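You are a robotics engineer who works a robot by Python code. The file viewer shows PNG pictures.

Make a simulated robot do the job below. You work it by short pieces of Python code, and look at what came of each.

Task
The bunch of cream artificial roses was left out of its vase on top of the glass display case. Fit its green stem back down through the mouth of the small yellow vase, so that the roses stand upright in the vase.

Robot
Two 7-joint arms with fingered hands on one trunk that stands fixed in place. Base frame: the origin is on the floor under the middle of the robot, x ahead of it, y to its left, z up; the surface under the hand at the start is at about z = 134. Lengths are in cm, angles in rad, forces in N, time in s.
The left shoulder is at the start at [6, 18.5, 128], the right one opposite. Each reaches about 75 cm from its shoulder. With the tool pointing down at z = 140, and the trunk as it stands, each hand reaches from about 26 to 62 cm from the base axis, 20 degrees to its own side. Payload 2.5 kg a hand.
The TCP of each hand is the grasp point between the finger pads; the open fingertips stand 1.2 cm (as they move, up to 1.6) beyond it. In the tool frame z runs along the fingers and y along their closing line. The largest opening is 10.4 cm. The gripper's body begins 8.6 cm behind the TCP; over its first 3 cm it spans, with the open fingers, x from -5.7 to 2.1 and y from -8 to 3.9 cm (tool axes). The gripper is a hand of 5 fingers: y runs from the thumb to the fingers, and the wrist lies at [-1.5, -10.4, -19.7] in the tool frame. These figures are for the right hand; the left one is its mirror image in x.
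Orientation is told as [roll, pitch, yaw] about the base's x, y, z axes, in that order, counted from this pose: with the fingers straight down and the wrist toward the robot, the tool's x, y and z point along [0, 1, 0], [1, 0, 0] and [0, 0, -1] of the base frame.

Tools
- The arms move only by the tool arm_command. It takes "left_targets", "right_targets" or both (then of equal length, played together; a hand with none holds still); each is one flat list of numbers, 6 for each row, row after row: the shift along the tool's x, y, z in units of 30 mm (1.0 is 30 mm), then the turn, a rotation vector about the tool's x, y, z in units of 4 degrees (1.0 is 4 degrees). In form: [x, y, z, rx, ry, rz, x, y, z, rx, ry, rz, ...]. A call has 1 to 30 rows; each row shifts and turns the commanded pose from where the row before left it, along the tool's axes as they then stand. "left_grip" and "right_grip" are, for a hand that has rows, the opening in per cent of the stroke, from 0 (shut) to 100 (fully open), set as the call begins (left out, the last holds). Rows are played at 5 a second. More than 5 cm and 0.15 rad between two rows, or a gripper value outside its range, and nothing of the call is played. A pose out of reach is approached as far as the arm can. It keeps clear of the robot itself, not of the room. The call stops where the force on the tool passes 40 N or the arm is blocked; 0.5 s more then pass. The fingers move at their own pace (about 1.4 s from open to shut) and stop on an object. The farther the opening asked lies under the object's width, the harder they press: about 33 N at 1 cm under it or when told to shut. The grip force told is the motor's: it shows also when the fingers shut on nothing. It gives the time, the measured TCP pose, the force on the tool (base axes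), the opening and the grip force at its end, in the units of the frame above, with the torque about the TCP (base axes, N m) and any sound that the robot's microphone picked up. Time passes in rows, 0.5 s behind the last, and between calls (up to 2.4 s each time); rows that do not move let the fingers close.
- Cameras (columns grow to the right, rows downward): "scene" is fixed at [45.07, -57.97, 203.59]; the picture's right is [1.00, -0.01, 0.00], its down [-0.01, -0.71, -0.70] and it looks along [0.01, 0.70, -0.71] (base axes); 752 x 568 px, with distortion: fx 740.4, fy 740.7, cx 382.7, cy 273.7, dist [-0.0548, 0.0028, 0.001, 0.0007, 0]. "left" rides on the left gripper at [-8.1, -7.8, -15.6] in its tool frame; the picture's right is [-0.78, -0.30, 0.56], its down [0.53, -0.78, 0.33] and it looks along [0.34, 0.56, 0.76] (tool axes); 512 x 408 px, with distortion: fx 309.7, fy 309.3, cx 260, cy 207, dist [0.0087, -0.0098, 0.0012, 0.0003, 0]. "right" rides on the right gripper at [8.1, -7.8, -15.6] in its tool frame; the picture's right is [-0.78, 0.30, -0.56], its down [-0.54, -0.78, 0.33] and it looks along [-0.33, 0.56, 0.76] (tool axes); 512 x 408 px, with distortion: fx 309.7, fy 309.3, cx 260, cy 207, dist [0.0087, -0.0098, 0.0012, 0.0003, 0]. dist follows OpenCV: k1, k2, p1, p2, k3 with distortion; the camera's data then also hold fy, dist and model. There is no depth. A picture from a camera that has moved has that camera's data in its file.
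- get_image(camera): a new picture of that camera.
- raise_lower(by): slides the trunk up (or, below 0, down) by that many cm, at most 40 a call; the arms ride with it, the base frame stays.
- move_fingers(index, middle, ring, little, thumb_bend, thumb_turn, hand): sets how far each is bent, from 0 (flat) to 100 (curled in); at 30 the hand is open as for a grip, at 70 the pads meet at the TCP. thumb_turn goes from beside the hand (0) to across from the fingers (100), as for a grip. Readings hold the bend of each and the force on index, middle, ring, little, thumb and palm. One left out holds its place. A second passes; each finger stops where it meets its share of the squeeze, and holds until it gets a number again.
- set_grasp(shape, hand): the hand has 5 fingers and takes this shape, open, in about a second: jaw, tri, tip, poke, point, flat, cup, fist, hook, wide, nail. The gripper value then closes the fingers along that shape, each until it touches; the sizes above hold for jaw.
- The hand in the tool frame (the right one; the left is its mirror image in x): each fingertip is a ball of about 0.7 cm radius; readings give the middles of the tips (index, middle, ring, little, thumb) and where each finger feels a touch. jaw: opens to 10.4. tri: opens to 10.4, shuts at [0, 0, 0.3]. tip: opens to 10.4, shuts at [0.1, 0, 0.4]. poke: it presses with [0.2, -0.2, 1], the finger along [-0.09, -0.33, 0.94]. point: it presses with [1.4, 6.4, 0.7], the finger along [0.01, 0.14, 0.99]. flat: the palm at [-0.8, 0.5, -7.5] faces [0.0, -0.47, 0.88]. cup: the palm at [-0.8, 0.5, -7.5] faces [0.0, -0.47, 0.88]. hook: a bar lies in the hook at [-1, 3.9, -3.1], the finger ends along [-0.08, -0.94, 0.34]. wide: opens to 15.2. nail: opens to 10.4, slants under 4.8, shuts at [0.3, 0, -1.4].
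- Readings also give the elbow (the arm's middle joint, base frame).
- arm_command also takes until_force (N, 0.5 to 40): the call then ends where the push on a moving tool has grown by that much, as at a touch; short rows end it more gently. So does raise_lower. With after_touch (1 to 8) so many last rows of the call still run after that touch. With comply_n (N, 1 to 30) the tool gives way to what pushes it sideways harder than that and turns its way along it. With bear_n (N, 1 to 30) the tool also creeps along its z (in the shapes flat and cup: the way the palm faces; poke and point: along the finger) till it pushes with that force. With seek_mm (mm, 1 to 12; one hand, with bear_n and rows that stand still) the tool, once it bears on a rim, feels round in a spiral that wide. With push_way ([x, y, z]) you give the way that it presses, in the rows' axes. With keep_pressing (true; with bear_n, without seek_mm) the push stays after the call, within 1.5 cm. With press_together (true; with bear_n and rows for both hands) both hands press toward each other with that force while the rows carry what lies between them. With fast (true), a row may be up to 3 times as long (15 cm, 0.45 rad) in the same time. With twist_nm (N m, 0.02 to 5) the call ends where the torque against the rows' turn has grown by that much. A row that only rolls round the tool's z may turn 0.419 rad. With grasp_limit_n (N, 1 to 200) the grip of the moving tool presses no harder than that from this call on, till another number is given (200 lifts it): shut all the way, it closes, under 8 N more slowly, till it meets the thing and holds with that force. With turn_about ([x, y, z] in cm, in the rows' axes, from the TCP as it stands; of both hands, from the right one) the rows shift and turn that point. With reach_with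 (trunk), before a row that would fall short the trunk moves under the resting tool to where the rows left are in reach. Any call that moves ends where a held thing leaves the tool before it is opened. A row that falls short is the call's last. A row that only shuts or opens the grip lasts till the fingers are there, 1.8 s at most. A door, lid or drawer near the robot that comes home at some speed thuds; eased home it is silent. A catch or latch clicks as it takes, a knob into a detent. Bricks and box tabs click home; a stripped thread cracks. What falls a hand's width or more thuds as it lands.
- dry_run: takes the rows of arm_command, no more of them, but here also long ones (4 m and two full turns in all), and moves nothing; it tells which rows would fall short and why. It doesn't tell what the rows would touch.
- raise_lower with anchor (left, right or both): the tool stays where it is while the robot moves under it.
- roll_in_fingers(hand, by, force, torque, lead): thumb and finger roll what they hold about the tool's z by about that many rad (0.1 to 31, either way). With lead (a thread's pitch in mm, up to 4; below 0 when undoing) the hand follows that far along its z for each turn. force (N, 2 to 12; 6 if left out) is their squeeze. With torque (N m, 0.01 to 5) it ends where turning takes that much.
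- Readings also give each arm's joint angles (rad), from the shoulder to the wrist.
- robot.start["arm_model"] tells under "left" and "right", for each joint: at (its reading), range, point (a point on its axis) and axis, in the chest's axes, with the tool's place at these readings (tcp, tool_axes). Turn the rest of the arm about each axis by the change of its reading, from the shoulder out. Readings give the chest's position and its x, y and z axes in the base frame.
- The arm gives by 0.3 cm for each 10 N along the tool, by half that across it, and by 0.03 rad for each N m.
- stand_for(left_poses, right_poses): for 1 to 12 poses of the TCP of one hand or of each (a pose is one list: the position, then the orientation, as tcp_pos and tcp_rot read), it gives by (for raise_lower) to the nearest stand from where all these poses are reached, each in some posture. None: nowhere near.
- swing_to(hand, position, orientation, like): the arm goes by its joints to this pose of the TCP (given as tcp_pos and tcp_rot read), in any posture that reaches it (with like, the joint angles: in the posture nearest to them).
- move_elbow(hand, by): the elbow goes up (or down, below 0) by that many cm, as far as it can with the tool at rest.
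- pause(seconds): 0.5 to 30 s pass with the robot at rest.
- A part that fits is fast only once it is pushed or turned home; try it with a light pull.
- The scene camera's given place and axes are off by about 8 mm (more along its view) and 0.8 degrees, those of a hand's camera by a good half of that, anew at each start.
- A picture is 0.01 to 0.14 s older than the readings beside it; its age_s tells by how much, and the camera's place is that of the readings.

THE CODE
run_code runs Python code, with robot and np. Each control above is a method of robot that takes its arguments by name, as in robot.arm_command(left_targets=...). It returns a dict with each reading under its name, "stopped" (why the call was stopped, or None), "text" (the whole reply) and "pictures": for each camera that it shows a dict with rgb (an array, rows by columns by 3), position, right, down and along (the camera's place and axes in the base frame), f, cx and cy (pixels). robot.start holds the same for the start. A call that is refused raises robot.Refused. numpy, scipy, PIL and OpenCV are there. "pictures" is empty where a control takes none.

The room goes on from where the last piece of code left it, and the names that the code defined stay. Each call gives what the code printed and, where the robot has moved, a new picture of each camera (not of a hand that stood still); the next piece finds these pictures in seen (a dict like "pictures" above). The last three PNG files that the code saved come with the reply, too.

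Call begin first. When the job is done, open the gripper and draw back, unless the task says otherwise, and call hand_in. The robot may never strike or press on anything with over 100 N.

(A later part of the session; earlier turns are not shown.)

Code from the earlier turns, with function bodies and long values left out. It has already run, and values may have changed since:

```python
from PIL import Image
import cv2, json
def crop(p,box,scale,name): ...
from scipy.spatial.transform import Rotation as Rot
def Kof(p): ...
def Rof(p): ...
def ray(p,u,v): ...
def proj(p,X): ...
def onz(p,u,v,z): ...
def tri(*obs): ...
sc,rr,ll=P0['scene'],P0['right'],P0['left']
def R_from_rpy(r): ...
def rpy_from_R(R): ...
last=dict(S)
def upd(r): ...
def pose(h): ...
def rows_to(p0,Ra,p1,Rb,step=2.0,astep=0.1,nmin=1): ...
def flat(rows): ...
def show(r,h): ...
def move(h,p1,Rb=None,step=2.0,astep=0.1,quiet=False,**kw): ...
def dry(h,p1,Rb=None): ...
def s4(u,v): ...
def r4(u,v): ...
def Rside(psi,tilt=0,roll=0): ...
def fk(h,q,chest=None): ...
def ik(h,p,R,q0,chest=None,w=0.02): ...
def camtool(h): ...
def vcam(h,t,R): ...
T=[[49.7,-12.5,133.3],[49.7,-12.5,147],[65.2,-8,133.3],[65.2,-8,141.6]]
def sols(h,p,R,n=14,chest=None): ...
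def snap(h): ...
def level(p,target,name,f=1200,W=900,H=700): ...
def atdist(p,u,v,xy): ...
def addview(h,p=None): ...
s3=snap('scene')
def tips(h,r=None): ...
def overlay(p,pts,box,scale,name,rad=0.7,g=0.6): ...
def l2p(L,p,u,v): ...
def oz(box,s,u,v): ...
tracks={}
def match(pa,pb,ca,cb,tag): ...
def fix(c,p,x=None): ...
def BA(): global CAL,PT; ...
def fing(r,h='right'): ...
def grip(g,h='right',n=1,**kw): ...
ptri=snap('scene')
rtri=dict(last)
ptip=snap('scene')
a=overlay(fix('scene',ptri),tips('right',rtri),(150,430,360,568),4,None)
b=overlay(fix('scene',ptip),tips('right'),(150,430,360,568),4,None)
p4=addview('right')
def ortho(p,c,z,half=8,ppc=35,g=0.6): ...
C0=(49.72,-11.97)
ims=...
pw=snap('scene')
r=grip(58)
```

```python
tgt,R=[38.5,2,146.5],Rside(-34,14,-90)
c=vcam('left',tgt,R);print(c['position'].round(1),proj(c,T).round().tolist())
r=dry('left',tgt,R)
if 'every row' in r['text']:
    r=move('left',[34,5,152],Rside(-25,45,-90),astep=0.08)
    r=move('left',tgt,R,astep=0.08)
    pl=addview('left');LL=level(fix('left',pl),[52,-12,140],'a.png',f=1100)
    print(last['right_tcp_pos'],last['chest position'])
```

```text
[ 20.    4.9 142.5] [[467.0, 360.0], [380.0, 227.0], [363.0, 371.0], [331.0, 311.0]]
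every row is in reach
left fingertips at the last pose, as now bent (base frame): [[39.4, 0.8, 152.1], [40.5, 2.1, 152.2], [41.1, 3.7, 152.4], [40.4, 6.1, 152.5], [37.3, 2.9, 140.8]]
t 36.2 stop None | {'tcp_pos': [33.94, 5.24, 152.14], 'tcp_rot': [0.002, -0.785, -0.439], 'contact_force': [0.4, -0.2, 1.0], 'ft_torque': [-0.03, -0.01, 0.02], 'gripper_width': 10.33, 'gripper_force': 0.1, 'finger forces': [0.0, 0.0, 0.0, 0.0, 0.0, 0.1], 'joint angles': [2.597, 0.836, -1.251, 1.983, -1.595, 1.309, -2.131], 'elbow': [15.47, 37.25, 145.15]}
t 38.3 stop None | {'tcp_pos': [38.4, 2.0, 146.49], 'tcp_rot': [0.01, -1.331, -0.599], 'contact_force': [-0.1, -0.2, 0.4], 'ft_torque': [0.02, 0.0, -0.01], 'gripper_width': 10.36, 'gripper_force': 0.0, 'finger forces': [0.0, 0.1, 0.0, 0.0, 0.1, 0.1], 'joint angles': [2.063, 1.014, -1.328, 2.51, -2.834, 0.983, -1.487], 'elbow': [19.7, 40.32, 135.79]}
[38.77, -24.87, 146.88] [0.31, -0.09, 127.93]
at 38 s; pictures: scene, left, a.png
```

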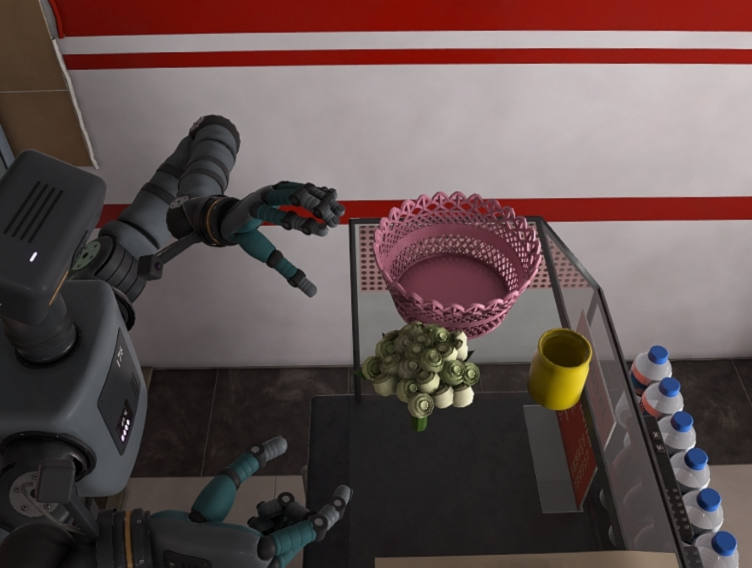

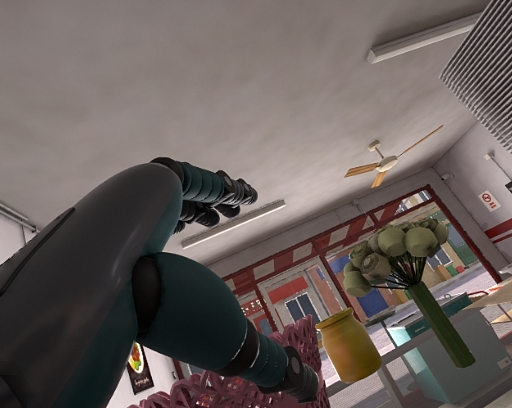

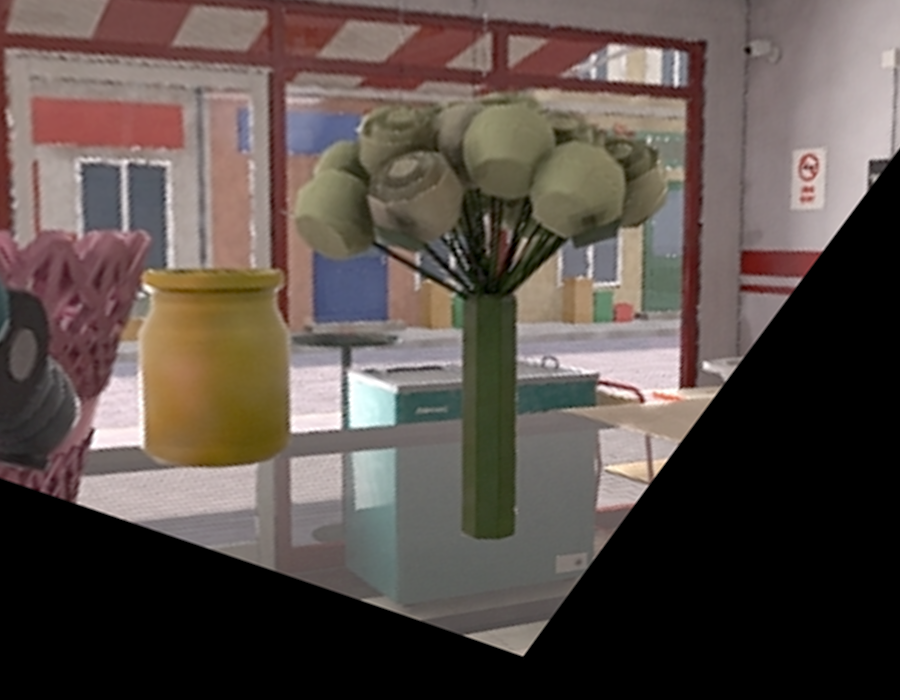

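```python
plf=fix('left',pl)
tracks['stem_top'].append(('left',pl,l2p(LL,plf,489,294),1))
tracks['stem_bot'].append(('left',pl,l2p(LL,plf,488,532),1))
tracks['vase_top'].append(('left',pl,l2p(LL,plf,213,272),1))
p4f=fix('right',p4)
tracks['stem_bot'].append(('right',p4,oz((110,160),4,514,690),1.5))
s=BA()
ST=(PT['stem_top']+PT['stem_bot'])/2;print(ST)
RG=Rside(52,4,0)
pre=np.r_[ST[:2],140.2]-11*np.r_[RG[:2,2],0]
print(pre);dry('right',pre,RG)
```

```text
[[-0.22   0.095  0.223  0.009  0.006  0.012]
 [ 0.275  0.72   0.105  0.008 -0.004 -0.003]
 [-0.185 -0.865  0.763 -0.006  0.001  0.01 ]]
{'stem_top': [49.68, -12.05, 141.67], 'stem_bot': [49.59, -12.08, 134.32], 'vase_top': [65.12, -7.75, 141.93], 'f0': [49.26, -17.17, 145.4], 'f1': [48.3, -15.58, 145.87], 'f2': [50.67, -13.03, 147.29], 'f3': [48.78, -11.98, 147.31], 'f4': [49.4, -10.43, 146.99], 'f5': [48.29, -13.55, 146.75], 'f6': [51.58, -9.91, 146.86], 'f7': [51.3, -11.96, 147.42], 'f8': [52.65, -14.06, 146.65], 'mat': [44.48, -26.99, 134.35]}
rms 0.6071903944357109
[ 49.63250902 -12.06711775 137.99144249]
[ 42.87672971 -20.71412094 140.2       ]
every row is in reach
right fingertips at the last pose, as now bent (base frame): [[46.0, -22.9, 140.2], [39.6, -24.4, 139.7], [38.8, -25.0, 138.2], [38.3, -25.5, 137.1], [40.1, -18.3, 140.2]]
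at 38 s; pictures: scene
```

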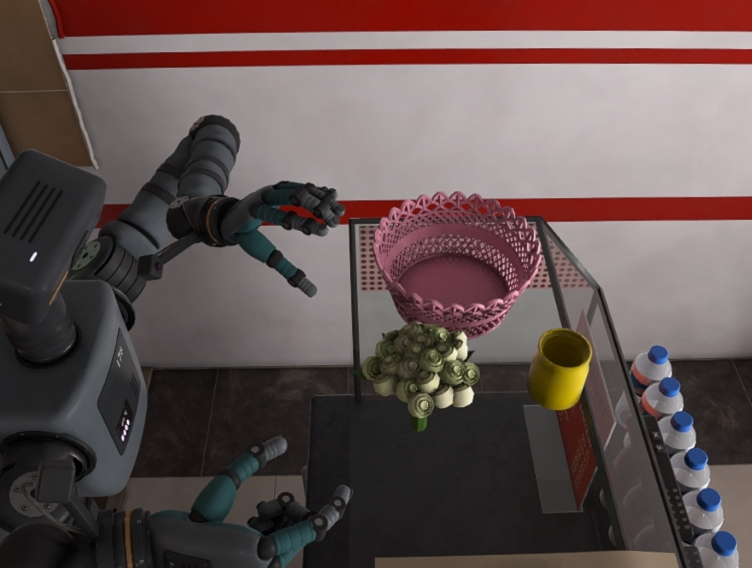

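```python
r=grip(45);fing(r)
r=move('right',[pre[0]-1.5,pre[1]-2,143],RG,step=1.5)
r=move('right',[pre[0],pre[1],140.6],RG,step=0.8,until_force=4)
def look(tgt,f=1100,marks=None):
    global pl_,ps_,pr_,LL_
    pl_=snap('left');ps_=snap('scene');pr_=snap('right')
    LL_=level(fix('left',pl_),tgt,None,f=f)
    pts=np.r_[tips('right')[[0,4]]]
    overlay(LL_,pts,(0,0,900,700),1,'a.png',g=1)
    c=proj(fix('scene',ps_),tgt)[0].astype(int)
    overlay(fix('scene',ps_),pts,(c[0]-120,c[1]-90,c[0]+100,min(568,c[1]+110)),4,'b.png')
look([48,-15,140])
```

```text
tip w 4.65 bend [52.0, 93.0, 95.0, 96.0, 52.0, 100.0] 
 tips [[0.0, 3.05, 0.36], [-0.93, -0.49, -4.71], [-2.47, -0.72, -5.52], [-3.59, -0.82, -6.24], [0.04, -3.11, 0.38]] F [0.0, 0.0, 0.0, 0.0, 0.0, 0.0]
t 41.5 stop None | {'tcp_pos': [41.32, -22.94, 143.13], 'tcp_rot': [1.493, 0.002, -0.666], 'contact_force': [-0.3, -0.5, 0.4], 'ft_torque': [-0.01, -0.03, -0.01], 'gripper_width': 4.66, 'gripper_force': 0.0, 'finger forces': [0.1, 0.0, 0.1, 0.0, 0.0, 0.1], 'joint angles': [1.133, 1.808, -0.456, 2.3, 1.386, -0.627, 2.206], 'elbow': [1.73, -44.81, 131.96]}
t 43.7 stop None | {'tcp_pos': [42.94, -20.76, 140.49], 'tcp_rot': [1.503, 0.003, -0.656], 'contact_force': [0.2, 0.6, -0.1], 'ft_torque': [-0.01, 0.01, 0.02], 'gripper_width': 4.66, 'gripper_force': 0.0, 'finger forces': [0.0, 0.1, 0.0, 0.1, 0.0, 0.0], 'joint angles': [1.098, 1.705, -0.501, 2.372, 1.11, -0.656, 2.405], 'elbow': [4.48, -45.42, 130.64]}
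at 45 s; pictures: scene, right, a.png, b.png
```

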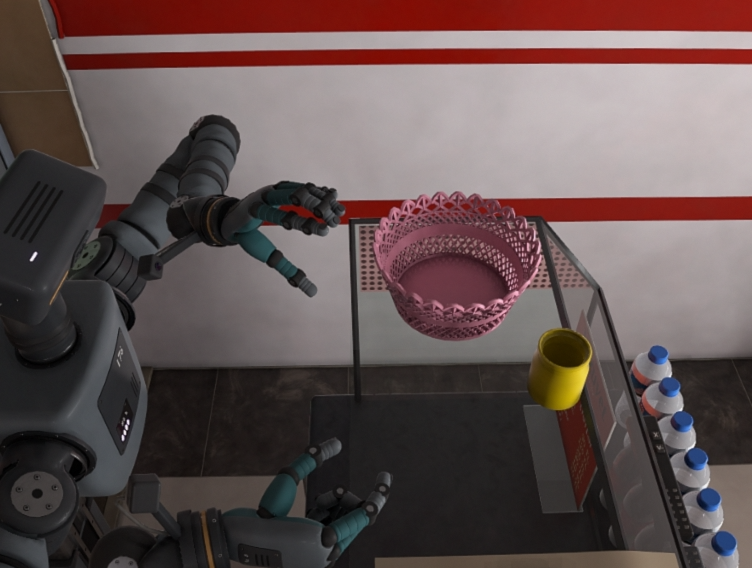

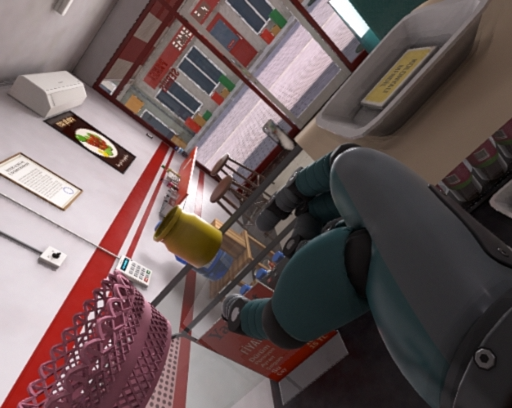

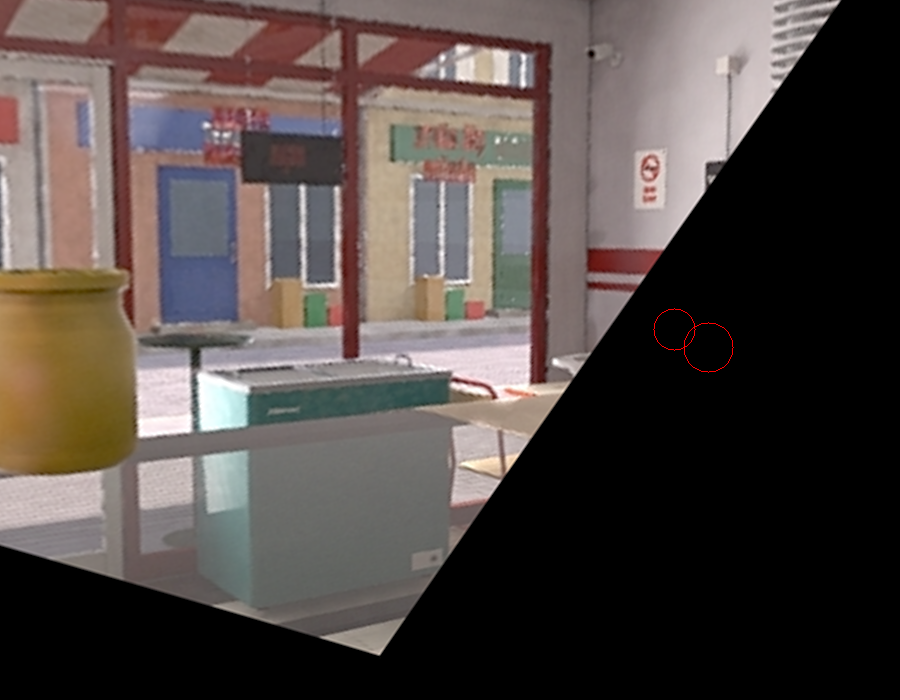

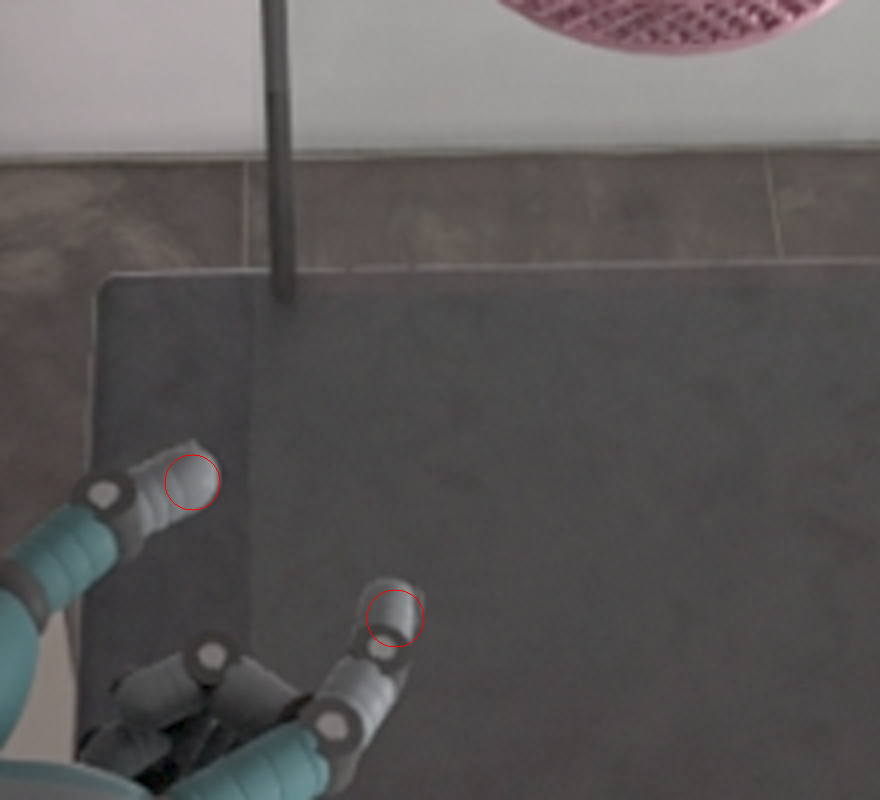

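```python
print(r['text'])
print({k:v for k,v in last.items() if 'sound' in k or 'heard' in k})
print(list(last.keys()))
for p,n in((pl_,'a.png'),(ps_,'b.png')):
    im=np.asarray(p['rgb']).astype(np.uint8);im=cv2.resize(im,None,fx=2,fy=2,interpolation=cv2.INTER_CUBIC);Image.fromarray((255*(im/255.)**.55).astype(np.uint8)).save(n)
```

```text
clock: 43.7
left_tcp_pos: [38.56, 1.97, 146.47]
left_tcp_rot: [0.008, -1.327, -0.596]
left_contact_force: [-0.4, 0.1, -0.1]
left_ft_torque: [-0.01, 0.01, -0.01]
left_gripper_width: 10.37
left_gripper_force: 0.0
left_shape: jaw
left_bend: [30.0, 30.0, 30.0, 30.0, 30.0, 97.0]
left_finger forces: [0.0, 0.0, 0.0, 0.1, 0.1, 0.1]
left_fingertips: [[-0.59, 5.84, 0.36], [1.05, 5.91, 0.38], [2.82, 5.98, 0.0], [4.26, 5.76, -1.92], [0.01, -5.92, 0.24]]
left_joint angles: [2.063, 1.012, -1.328, 2.508, -2.834, 0.983, -1.487]
left_elbow: [19.7, 40.32, 135.79]
right_tcp_pos: [42.94, -20.76, 140.49]
right_tcp_rot: [1.503, 0.003, -0.656]
right_contact_force: [0.2, 0.6, -0.1]
right_ft_torque: [-0.01, 0.01, 0.02]
right_gripper_width: 4.66
right_gripper_force: 0.0
right_shape: tip
right_bend: [52.0, 93.0, 95.0, 96.0, 52.0, 100.0]
right_finger forces: [0.0, 0.1, 0.0, 0.1, 0.0, 0.0]
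right_fingertips: [[0.0, 3.05, 0.36], [-0.93, -0.49, -4.71], [-2.47, -0.72, -5.52], [-3.59, -0.82, -6.24], [0.04, -3.11, 0.38]]
right_joint angles: [1.098, 1.705, -0.501, 2.372, 1.11, -0.656, 2.405]
right_elbow: [4.48, -45.42, 130.64]
right joints allow a turn about the tool's z of: [1.571, -0.524]
trunk travel left (down, up): [-83.5, 1.5]
chest position: [0.28, -0.08, 127.94]
chest axes: [[1.0, 0.0, -0.0023], [0.0, 1.0, 0.0007], [0.0023, -0.0007, 1.0]]
heard: thud, thud, thud, thud
{'heard': 'thud, thud, thud, thud'}
['stopped', 'text', 'clock', 'left_tcp_pos', 'left_tcp_rot', 'left_contact_force', 'left_ft_torque', 'left_gripper_width', 'left_gripper_force', 'left_shape', 'left_bend', 'left_finger forces', 'left_fingertips', 'left_joint angles', 'left_elbow', 'right_tcp_pos', 'right_tcp_rot', 'right_contact_force', 'right_ft_torque', 'right_gripper_width', 'right_gripper_force', 'right_shape', 'right_bend', 'right_finger forces', 'right_fingertips', 'right_joint angles', 'right_elbow', 'trunk travel left (down, up)', 'chest position', 'chest axes', 'pictures', 'arm_model', "right joints allow a turn about the tool's z of", 'left_mean force', 'right_mean force', "left joints allow a turn about the tool's z of", 'heard']
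at 45 s; pictures: a.png, b.png
```

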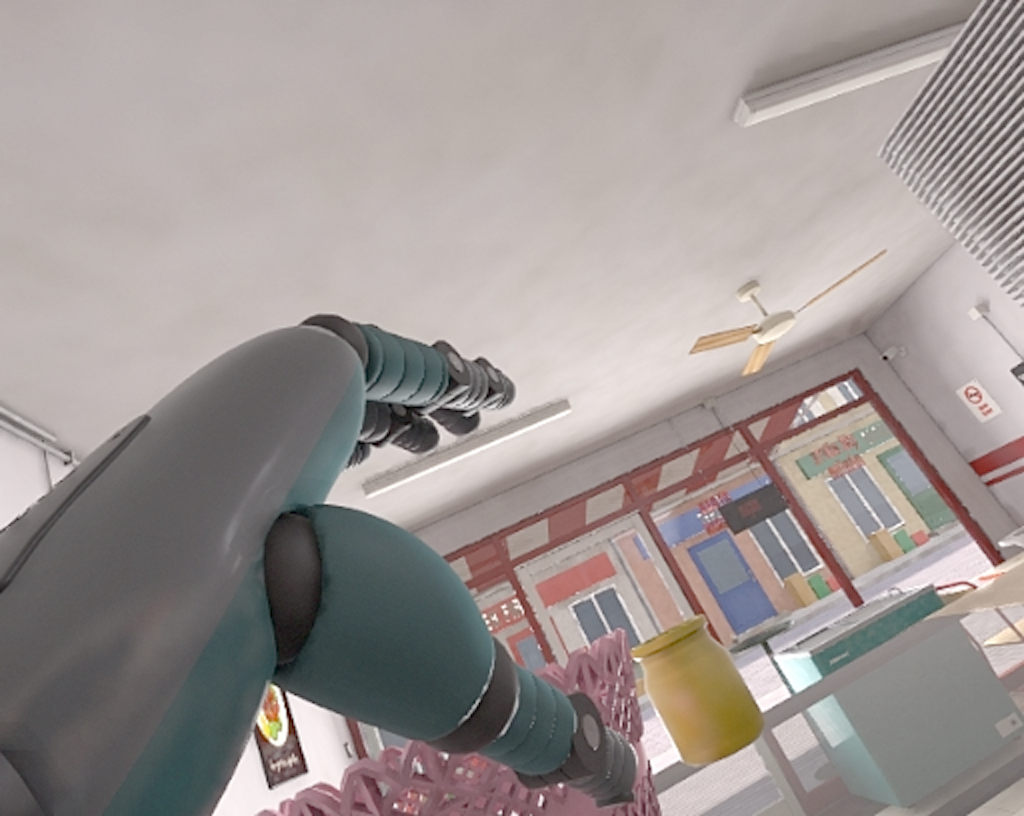

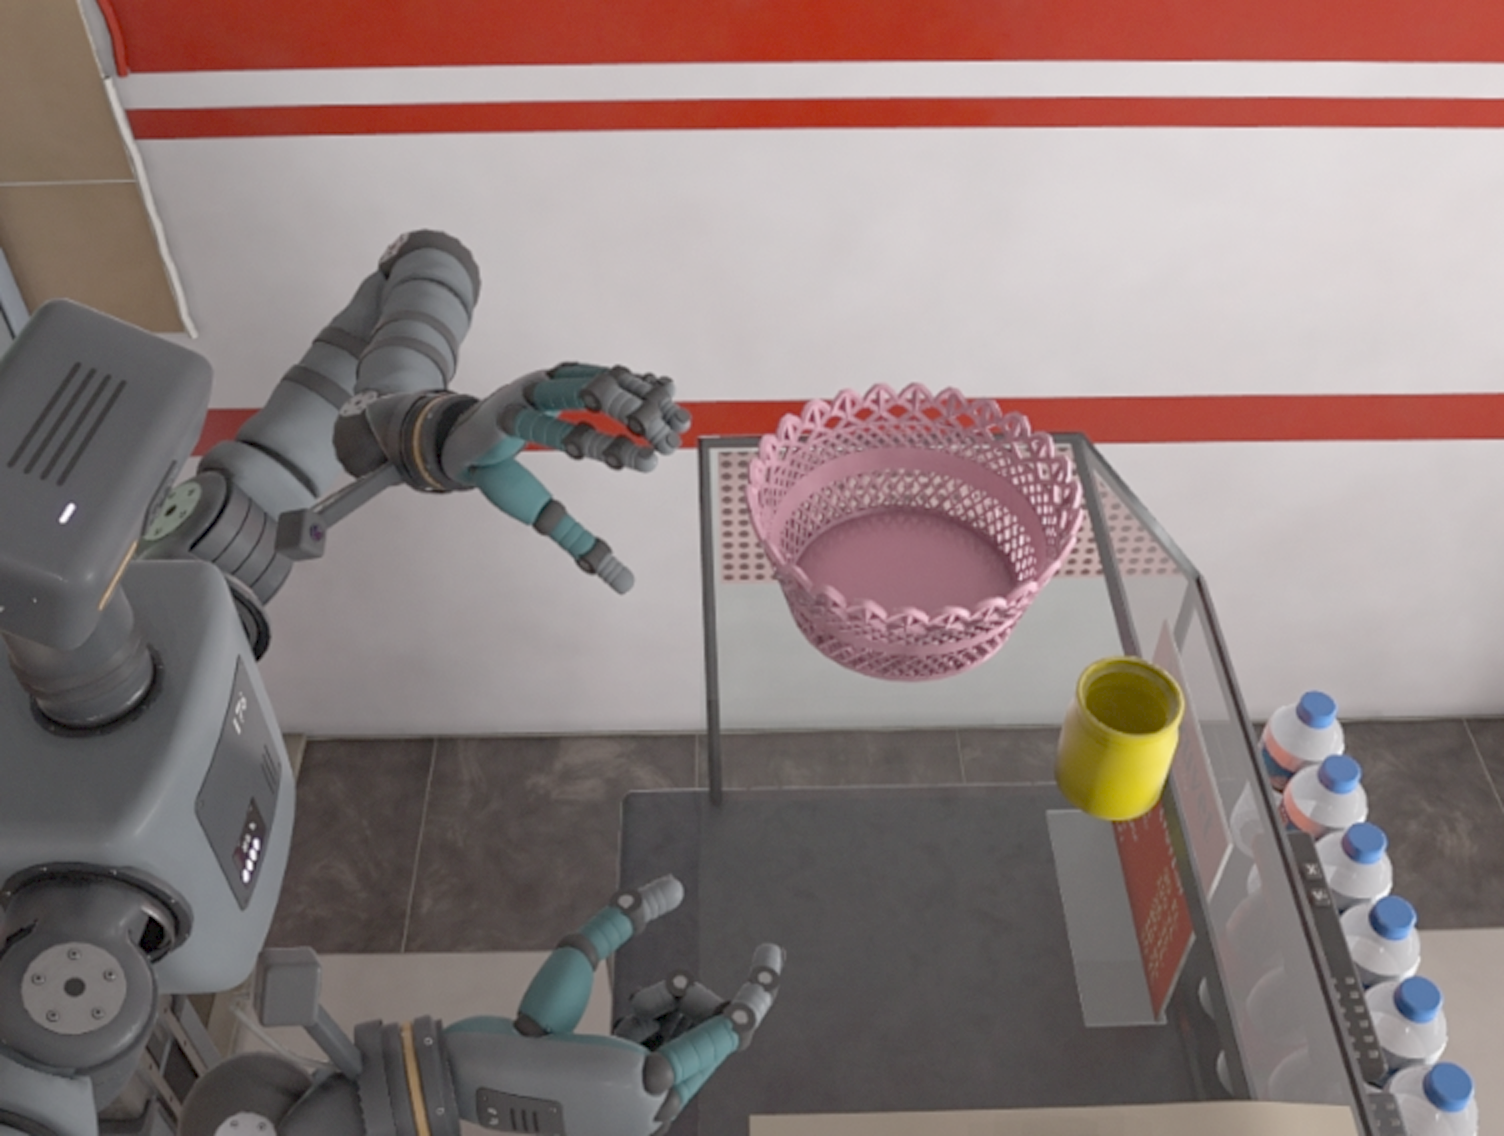

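```python
def show(r,h):
    print('t',r.get('clock'),'stop',r.get('stopped'),'heard',r.get('heard'),'|',{k[len(h)+1:]:r[k] for k in r if k.startswith(h+'_') and k[len(h)+1:] in('tcp_pos','tcp_rot','contact_force','gripper_width','joint angles','elbow')})
scf=fix('scene',sc);llf=fix('left',ll);rrf=fix('right',rr)
print('counter corner',tri((scf,311,397),(llf,360,337)))
print('post foot',tri((scf,358,400),(llf,353,301)))
print('glass corner',tri((scf,350,219),(llf,241,272)))
print('wall foot',onz(scf,200,368,0),onz(scf,400,364,0))
print('base front',onz(llf,470,385,25),onz(llf,470,385,10))
for uv in [(150,370),(300,370),(150,470),(300,470),(120,560),(300,560)]: print(uv,onz(scf,*uv,0).round())
im=np.asarray(ll['rgb']).astype(np.uint8)[230:,290:];im=cv2.resize(im,None,fx=4,fy=4,interpolation=cv2.INTER_CUBIC);Image.fromarray((255*(im/255.)**.55).astype(np.uint8)).save('a.png')
im=np.asarray(rr['rgb']).astype(np.uint8);im=cv2.resize(im,None,fx=2,fy=2,interpolation=cv2.INTER_CUBIC);Image.fromarray((255*(im/255.)**.55).astype(np.uint8)).save('b.png')
```

```text
counter corner (array([33.16, 23.69, 90.63]), [0.45, 0.45])
post foot (array([41.31, 21.39, 91.98]), [0.28, 0.28])
glass corner (array([ 41.62,  22.25, 134.78]), [0.04, 0.04])
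wall foot [-16.10463469 101.82357804   0.        ] [ 53.35743793 102.00775688   0.        ]
base front [13.44661672 14.71299165 25.        ] [12.30312134 16.13438383 10.        ]
(150, 370) [-33. 101.   0.]
(300, 370) [ 19. 100.   0.]
(150, 470) [-26.  62.   0.]
(300, 470) [21. 61. -0.]
(120, 560) [-29.  33.   0.]
(300, 560) [23. 33.  0.]
at 45 s; pictures: a.png, b.png
```

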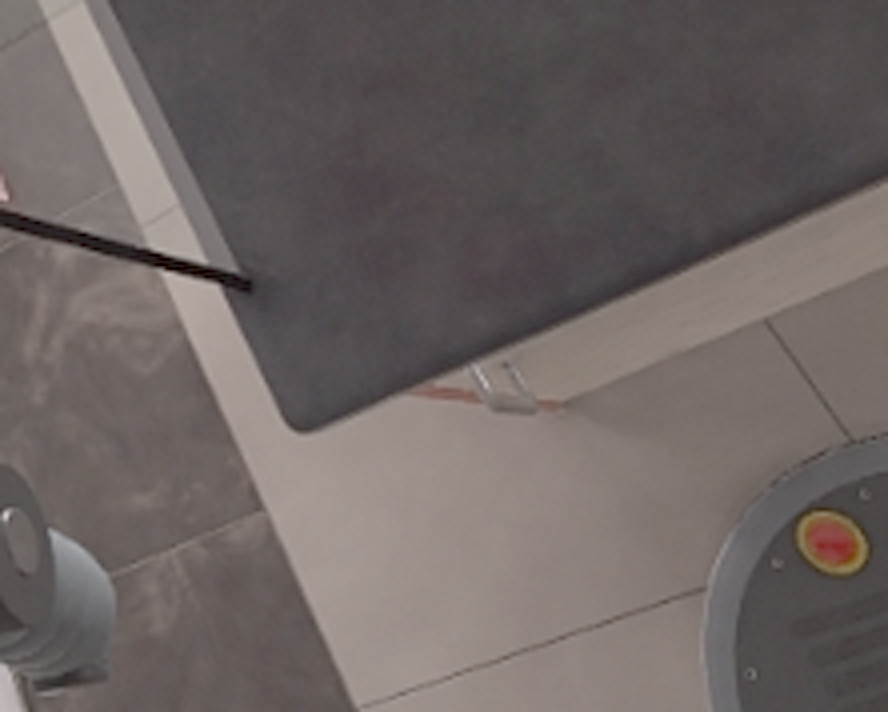

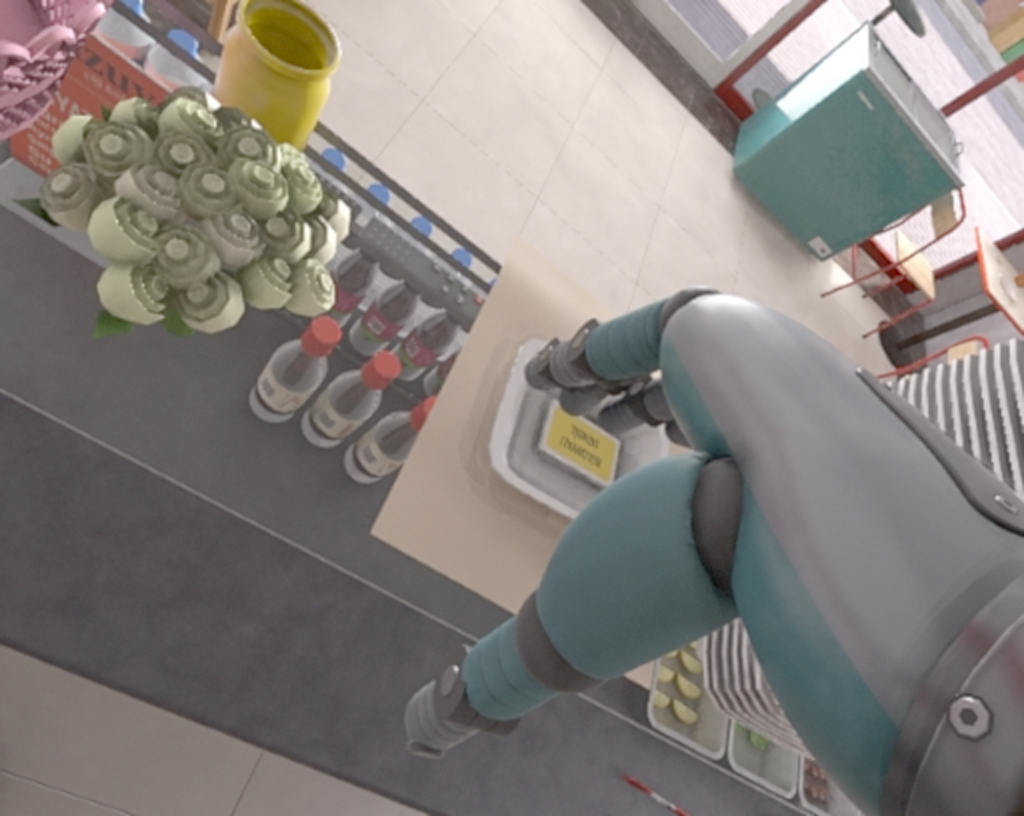

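```python
r=move('right',[38,-27,147],RG)
r=move('left',[34,5,152],Rside(-25,45,-90),astep=0.1)
tgt,R=[31,2,149],Rside(-25,92,-90)
r=dry('left',tgt,R)
r=move('left',tgt,R)
def big(p,n,g=.6,s=2):
    im=np.asarray(p['rgb']).astype(np.uint8);im=cv2.resize(im,None,fx=s,fy=s,interpolation=cv2.INTER_CUBIC);Image.fromarray((255*(im/255.)**g).astype(np.uint8)).save(n)
pa=addview('left');big(pa,'a.png')
```

```text
t 46.3 stop None heard None | {'tcp_pos': [37.87, -26.95, 146.96], 'tcp_rot': [1.503, -0.006, -0.664], 'contact_force': [0.3, 0.4, -0.4], 'gripper_width': 4.66, 'joint angles': [1.283, 1.946, -0.49, 2.171, 1.84, -0.646, 1.824], 'elbow': [-2.26, -44.2, 132.17]}
t 47.9 stop None heard None | {'tcp_pos': [33.68, 5.02, 151.77], 'tcp_rot': [0.0, -0.781, -0.446], 'contact_force': [-0.4, -0.3, -0.2], 'gripper_width': 10.37, 'joint angles': [2.606, 0.845, -1.267, 1.991, -1.588, 1.293, -2.129], 'elbow': [15.58, 37.45, 144.97]}
every row is in reach
left fingertips at the last pose, as now bent (base frame): [[36.2, -1.0, 148.7], [37.0, 0.5, 148.6], [37.8, 2.0, 149.0], [38.2, 3.5, 150.9], [25.8, 4.5, 149.1]]
t 50.2 stop None heard None | {'tcp_pos': [31.28, 1.98, 149.09], 'tcp_rot': [-0.006, 0.034, -0.427], 'contact_force': [0.4, -0.3, -1.1], 'gripper_width': 10.37, 'joint angles': [2.637, 0.326, -1.354, 1.187, -1.093, 1.864, -2.442], 'elbow': [18.34, 25.27, 151.06]}
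at 50 s; pictures: scene, right, left, a.png
```

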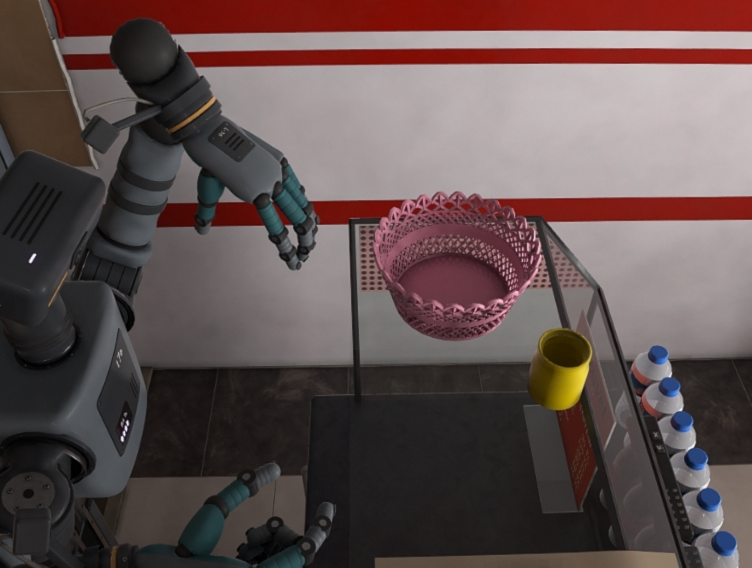

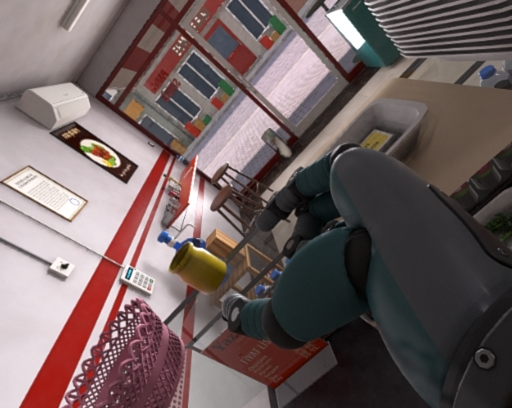

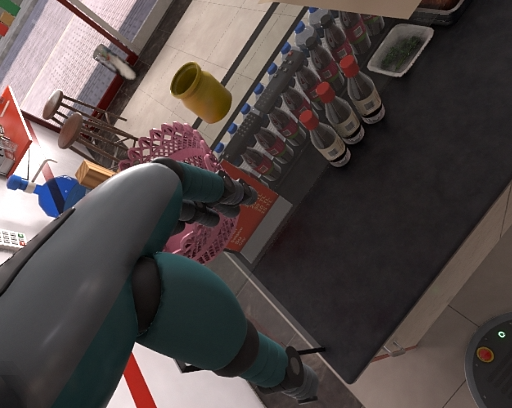

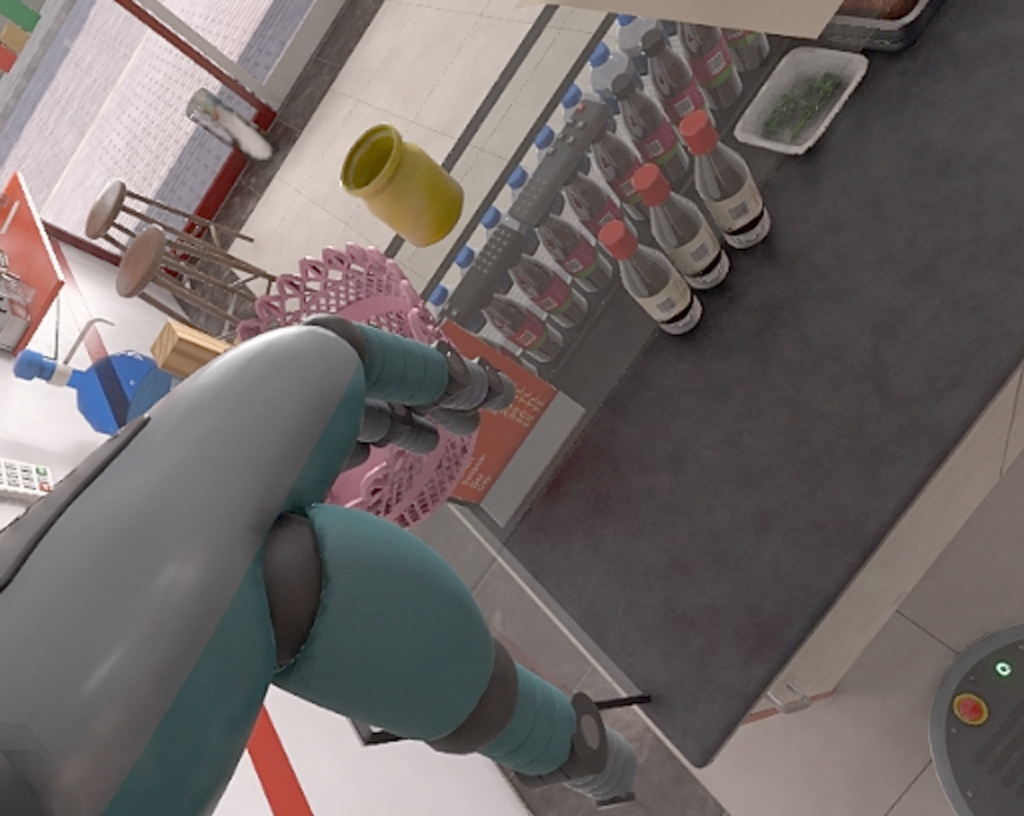

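```python
tgt,R=[30,-2,143],Rside(-65,92,-90)
r=dry('left',tgt,R)
if 'every row' in r['text']:
    r=move('left',tgt,R)
    pb=addview('left');big(pb,'a.png')
```

```text
every row is in reach
left fingertips at the last pose, as now bent (base frame): [[31.8, -7.5, 142.6], [33.4, -6.8, 142.5], [35.0, -6.2, 142.9], [36.2, -5.4, 144.8], [27.5, 3.4, 143.1]]
t 52.3 stop None heard None | {'tcp_pos': [30.05, -2.04, 143.13], 'tcp_rot': [0.004, 0.033, -1.139], 'contact_force': [0.2, -0.6, 0.9], 'gripper_width': 10.37, 'joint angles': [2.346, 0.387, -1.169, 1.429, -0.974, 1.635, -2.873], 'elbow': [23.82, 27.02, 146.78]}
at 52 s; pictures: scene, left, a.png
```

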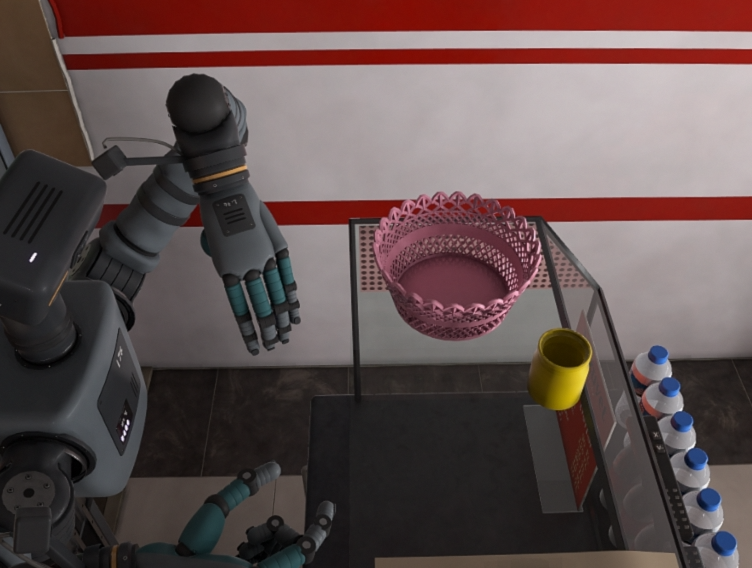

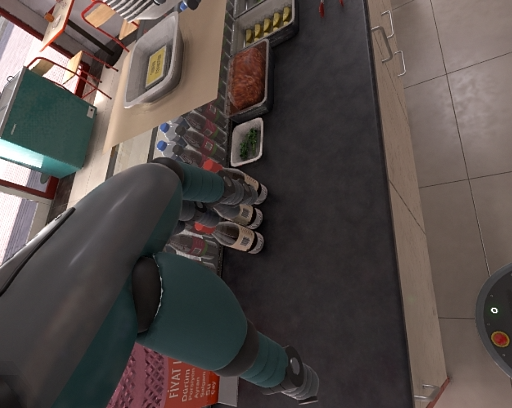

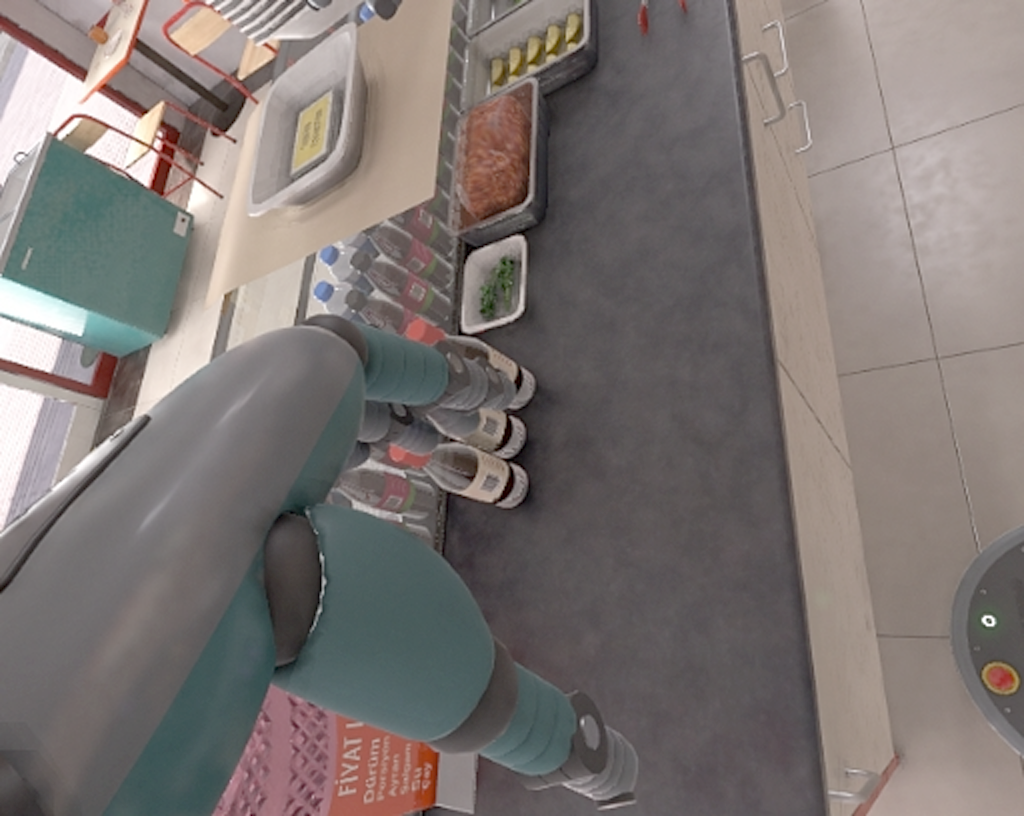

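```python
t,R=pose('left')
R2=Rot.from_euler('y',np.radians(24)).as_matrix()@R
tgt=[27,0,141]
c=vcam('left',tgt,R2);print(c['position'])
r=dry('left',tgt,R2)
if 'every row' in r['text']:
    r=move('left',tgt,R2)
    pc=addview('left');big(pc,'a.png')
```

```text
[ 23.84260951   3.44775847 159.6113983 ]
every row is in reach
left fingertips at the last pose, as now bent (base frame): [[28.4, -5.4, 139.7], [29.8, -4.8, 139.0], [31.4, -4.2, 138.7], [33.4, -3.3, 140.0], [24.6, 5.4, 141.9]]
t 53.8 stop None heard None | {'tcp_pos': [27.06, 0.18, 140.86], 'tcp_rot': [-0.382, 0.198, -1.186], 'contact_force': [-0.2, 0.4, 0.4], 'gripper_width': 10.37, 'joint angles': [2.211, 0.436, -1.178, 1.417, -0.719, 1.714, -2.747], 'elbow': [25.73, 28.3, 143.7]}
at 54 s; pictures: scene, left, a.png
```

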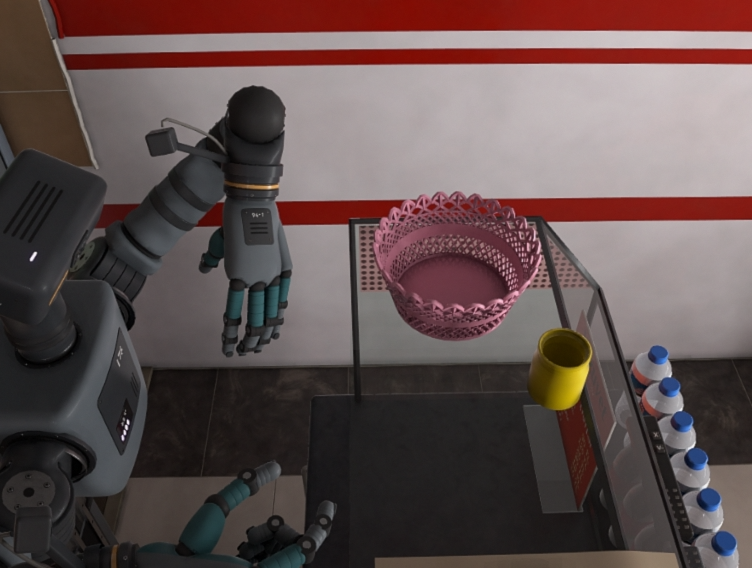

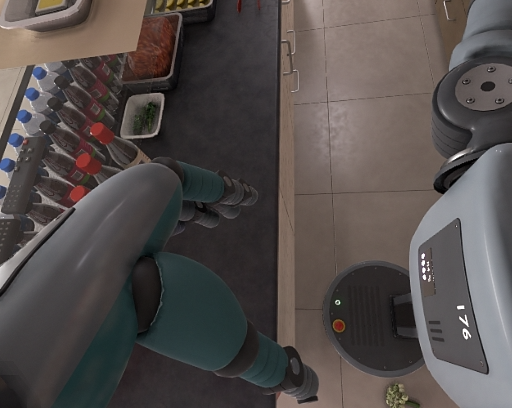

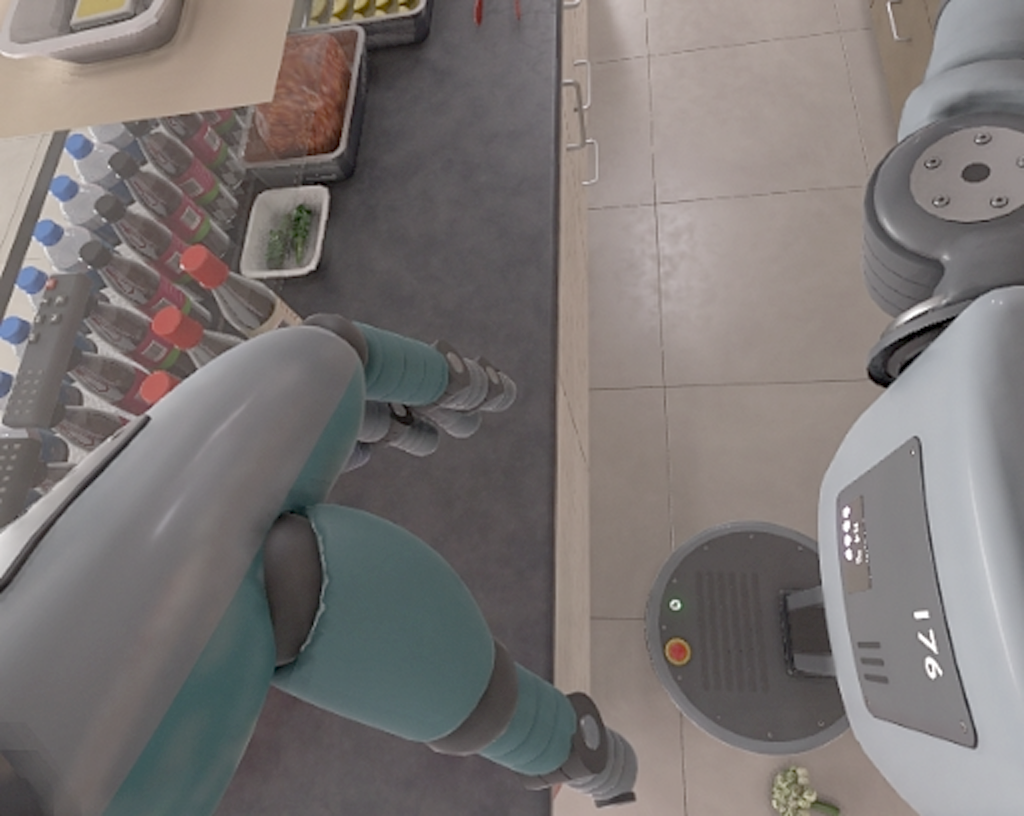

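```python
pcf=fix('left',pc)
print('head',onz(pcf,397,396,5).round(1),'stem end',onz(pcf,419,405,1).round(1))
for z in (10,20,30): print(z,[onz(pcf,*uv,z).round(1).tolist() for uv in[(323,315),(378,260),(385,378)]])
print('cab foot',onz(pcf,294,250,0).round(1),'back cab',onz(pcf,450,50,0).round(1),onz(pcf,436,15,0).round(1))
print('handles',tri((pcf,298,80),(fix('left',pb),404,62)))
hb=onz(pcf,397,396,5)
for yaw in (0,45,90,135,180,-90,-45):
    R=Rside(yaw,90,-90)
    print(yaw,robot.stand_for(left_poses=[[hb[0]-4,hb[1]+2,3]+list(rpy_from_R(R))])['text'])
crop(pc,(360,360,440,408),12,'a.png')
```

```text
head [-8.  30.7  5. ] stem end [-17.1  34.2   1. ]
10 [[20.7, 0.1, 10.0], [-5.0, -24.4, 10.0], [-3.0, 23.7, 10.0]]
20 [[21.0, 0.3, 20.0], [-3.1, -22.6, 20.0], [-1.2, 22.2, 20.0]]
30 [[21.2, 0.4, 30.0], [-1.1, -20.8, 30.0], [0.6, 20.8, 30.0]]
cab foot [ 33.9 -31.5   0. ] back cab [ -60.4 -152.4    0. ] [ -57.2 -181.9    0. ]
handles (array([  29.04, -114.39,   29.18]), [0.3, 0.3])
0 by: -80.0
45 by: -80.0
90 by: -70.0
135 by: None
180 by: -70.0
-90 by: -80.0
-45 by: -80.0
at 54 s; pictures: scene, a.png
```

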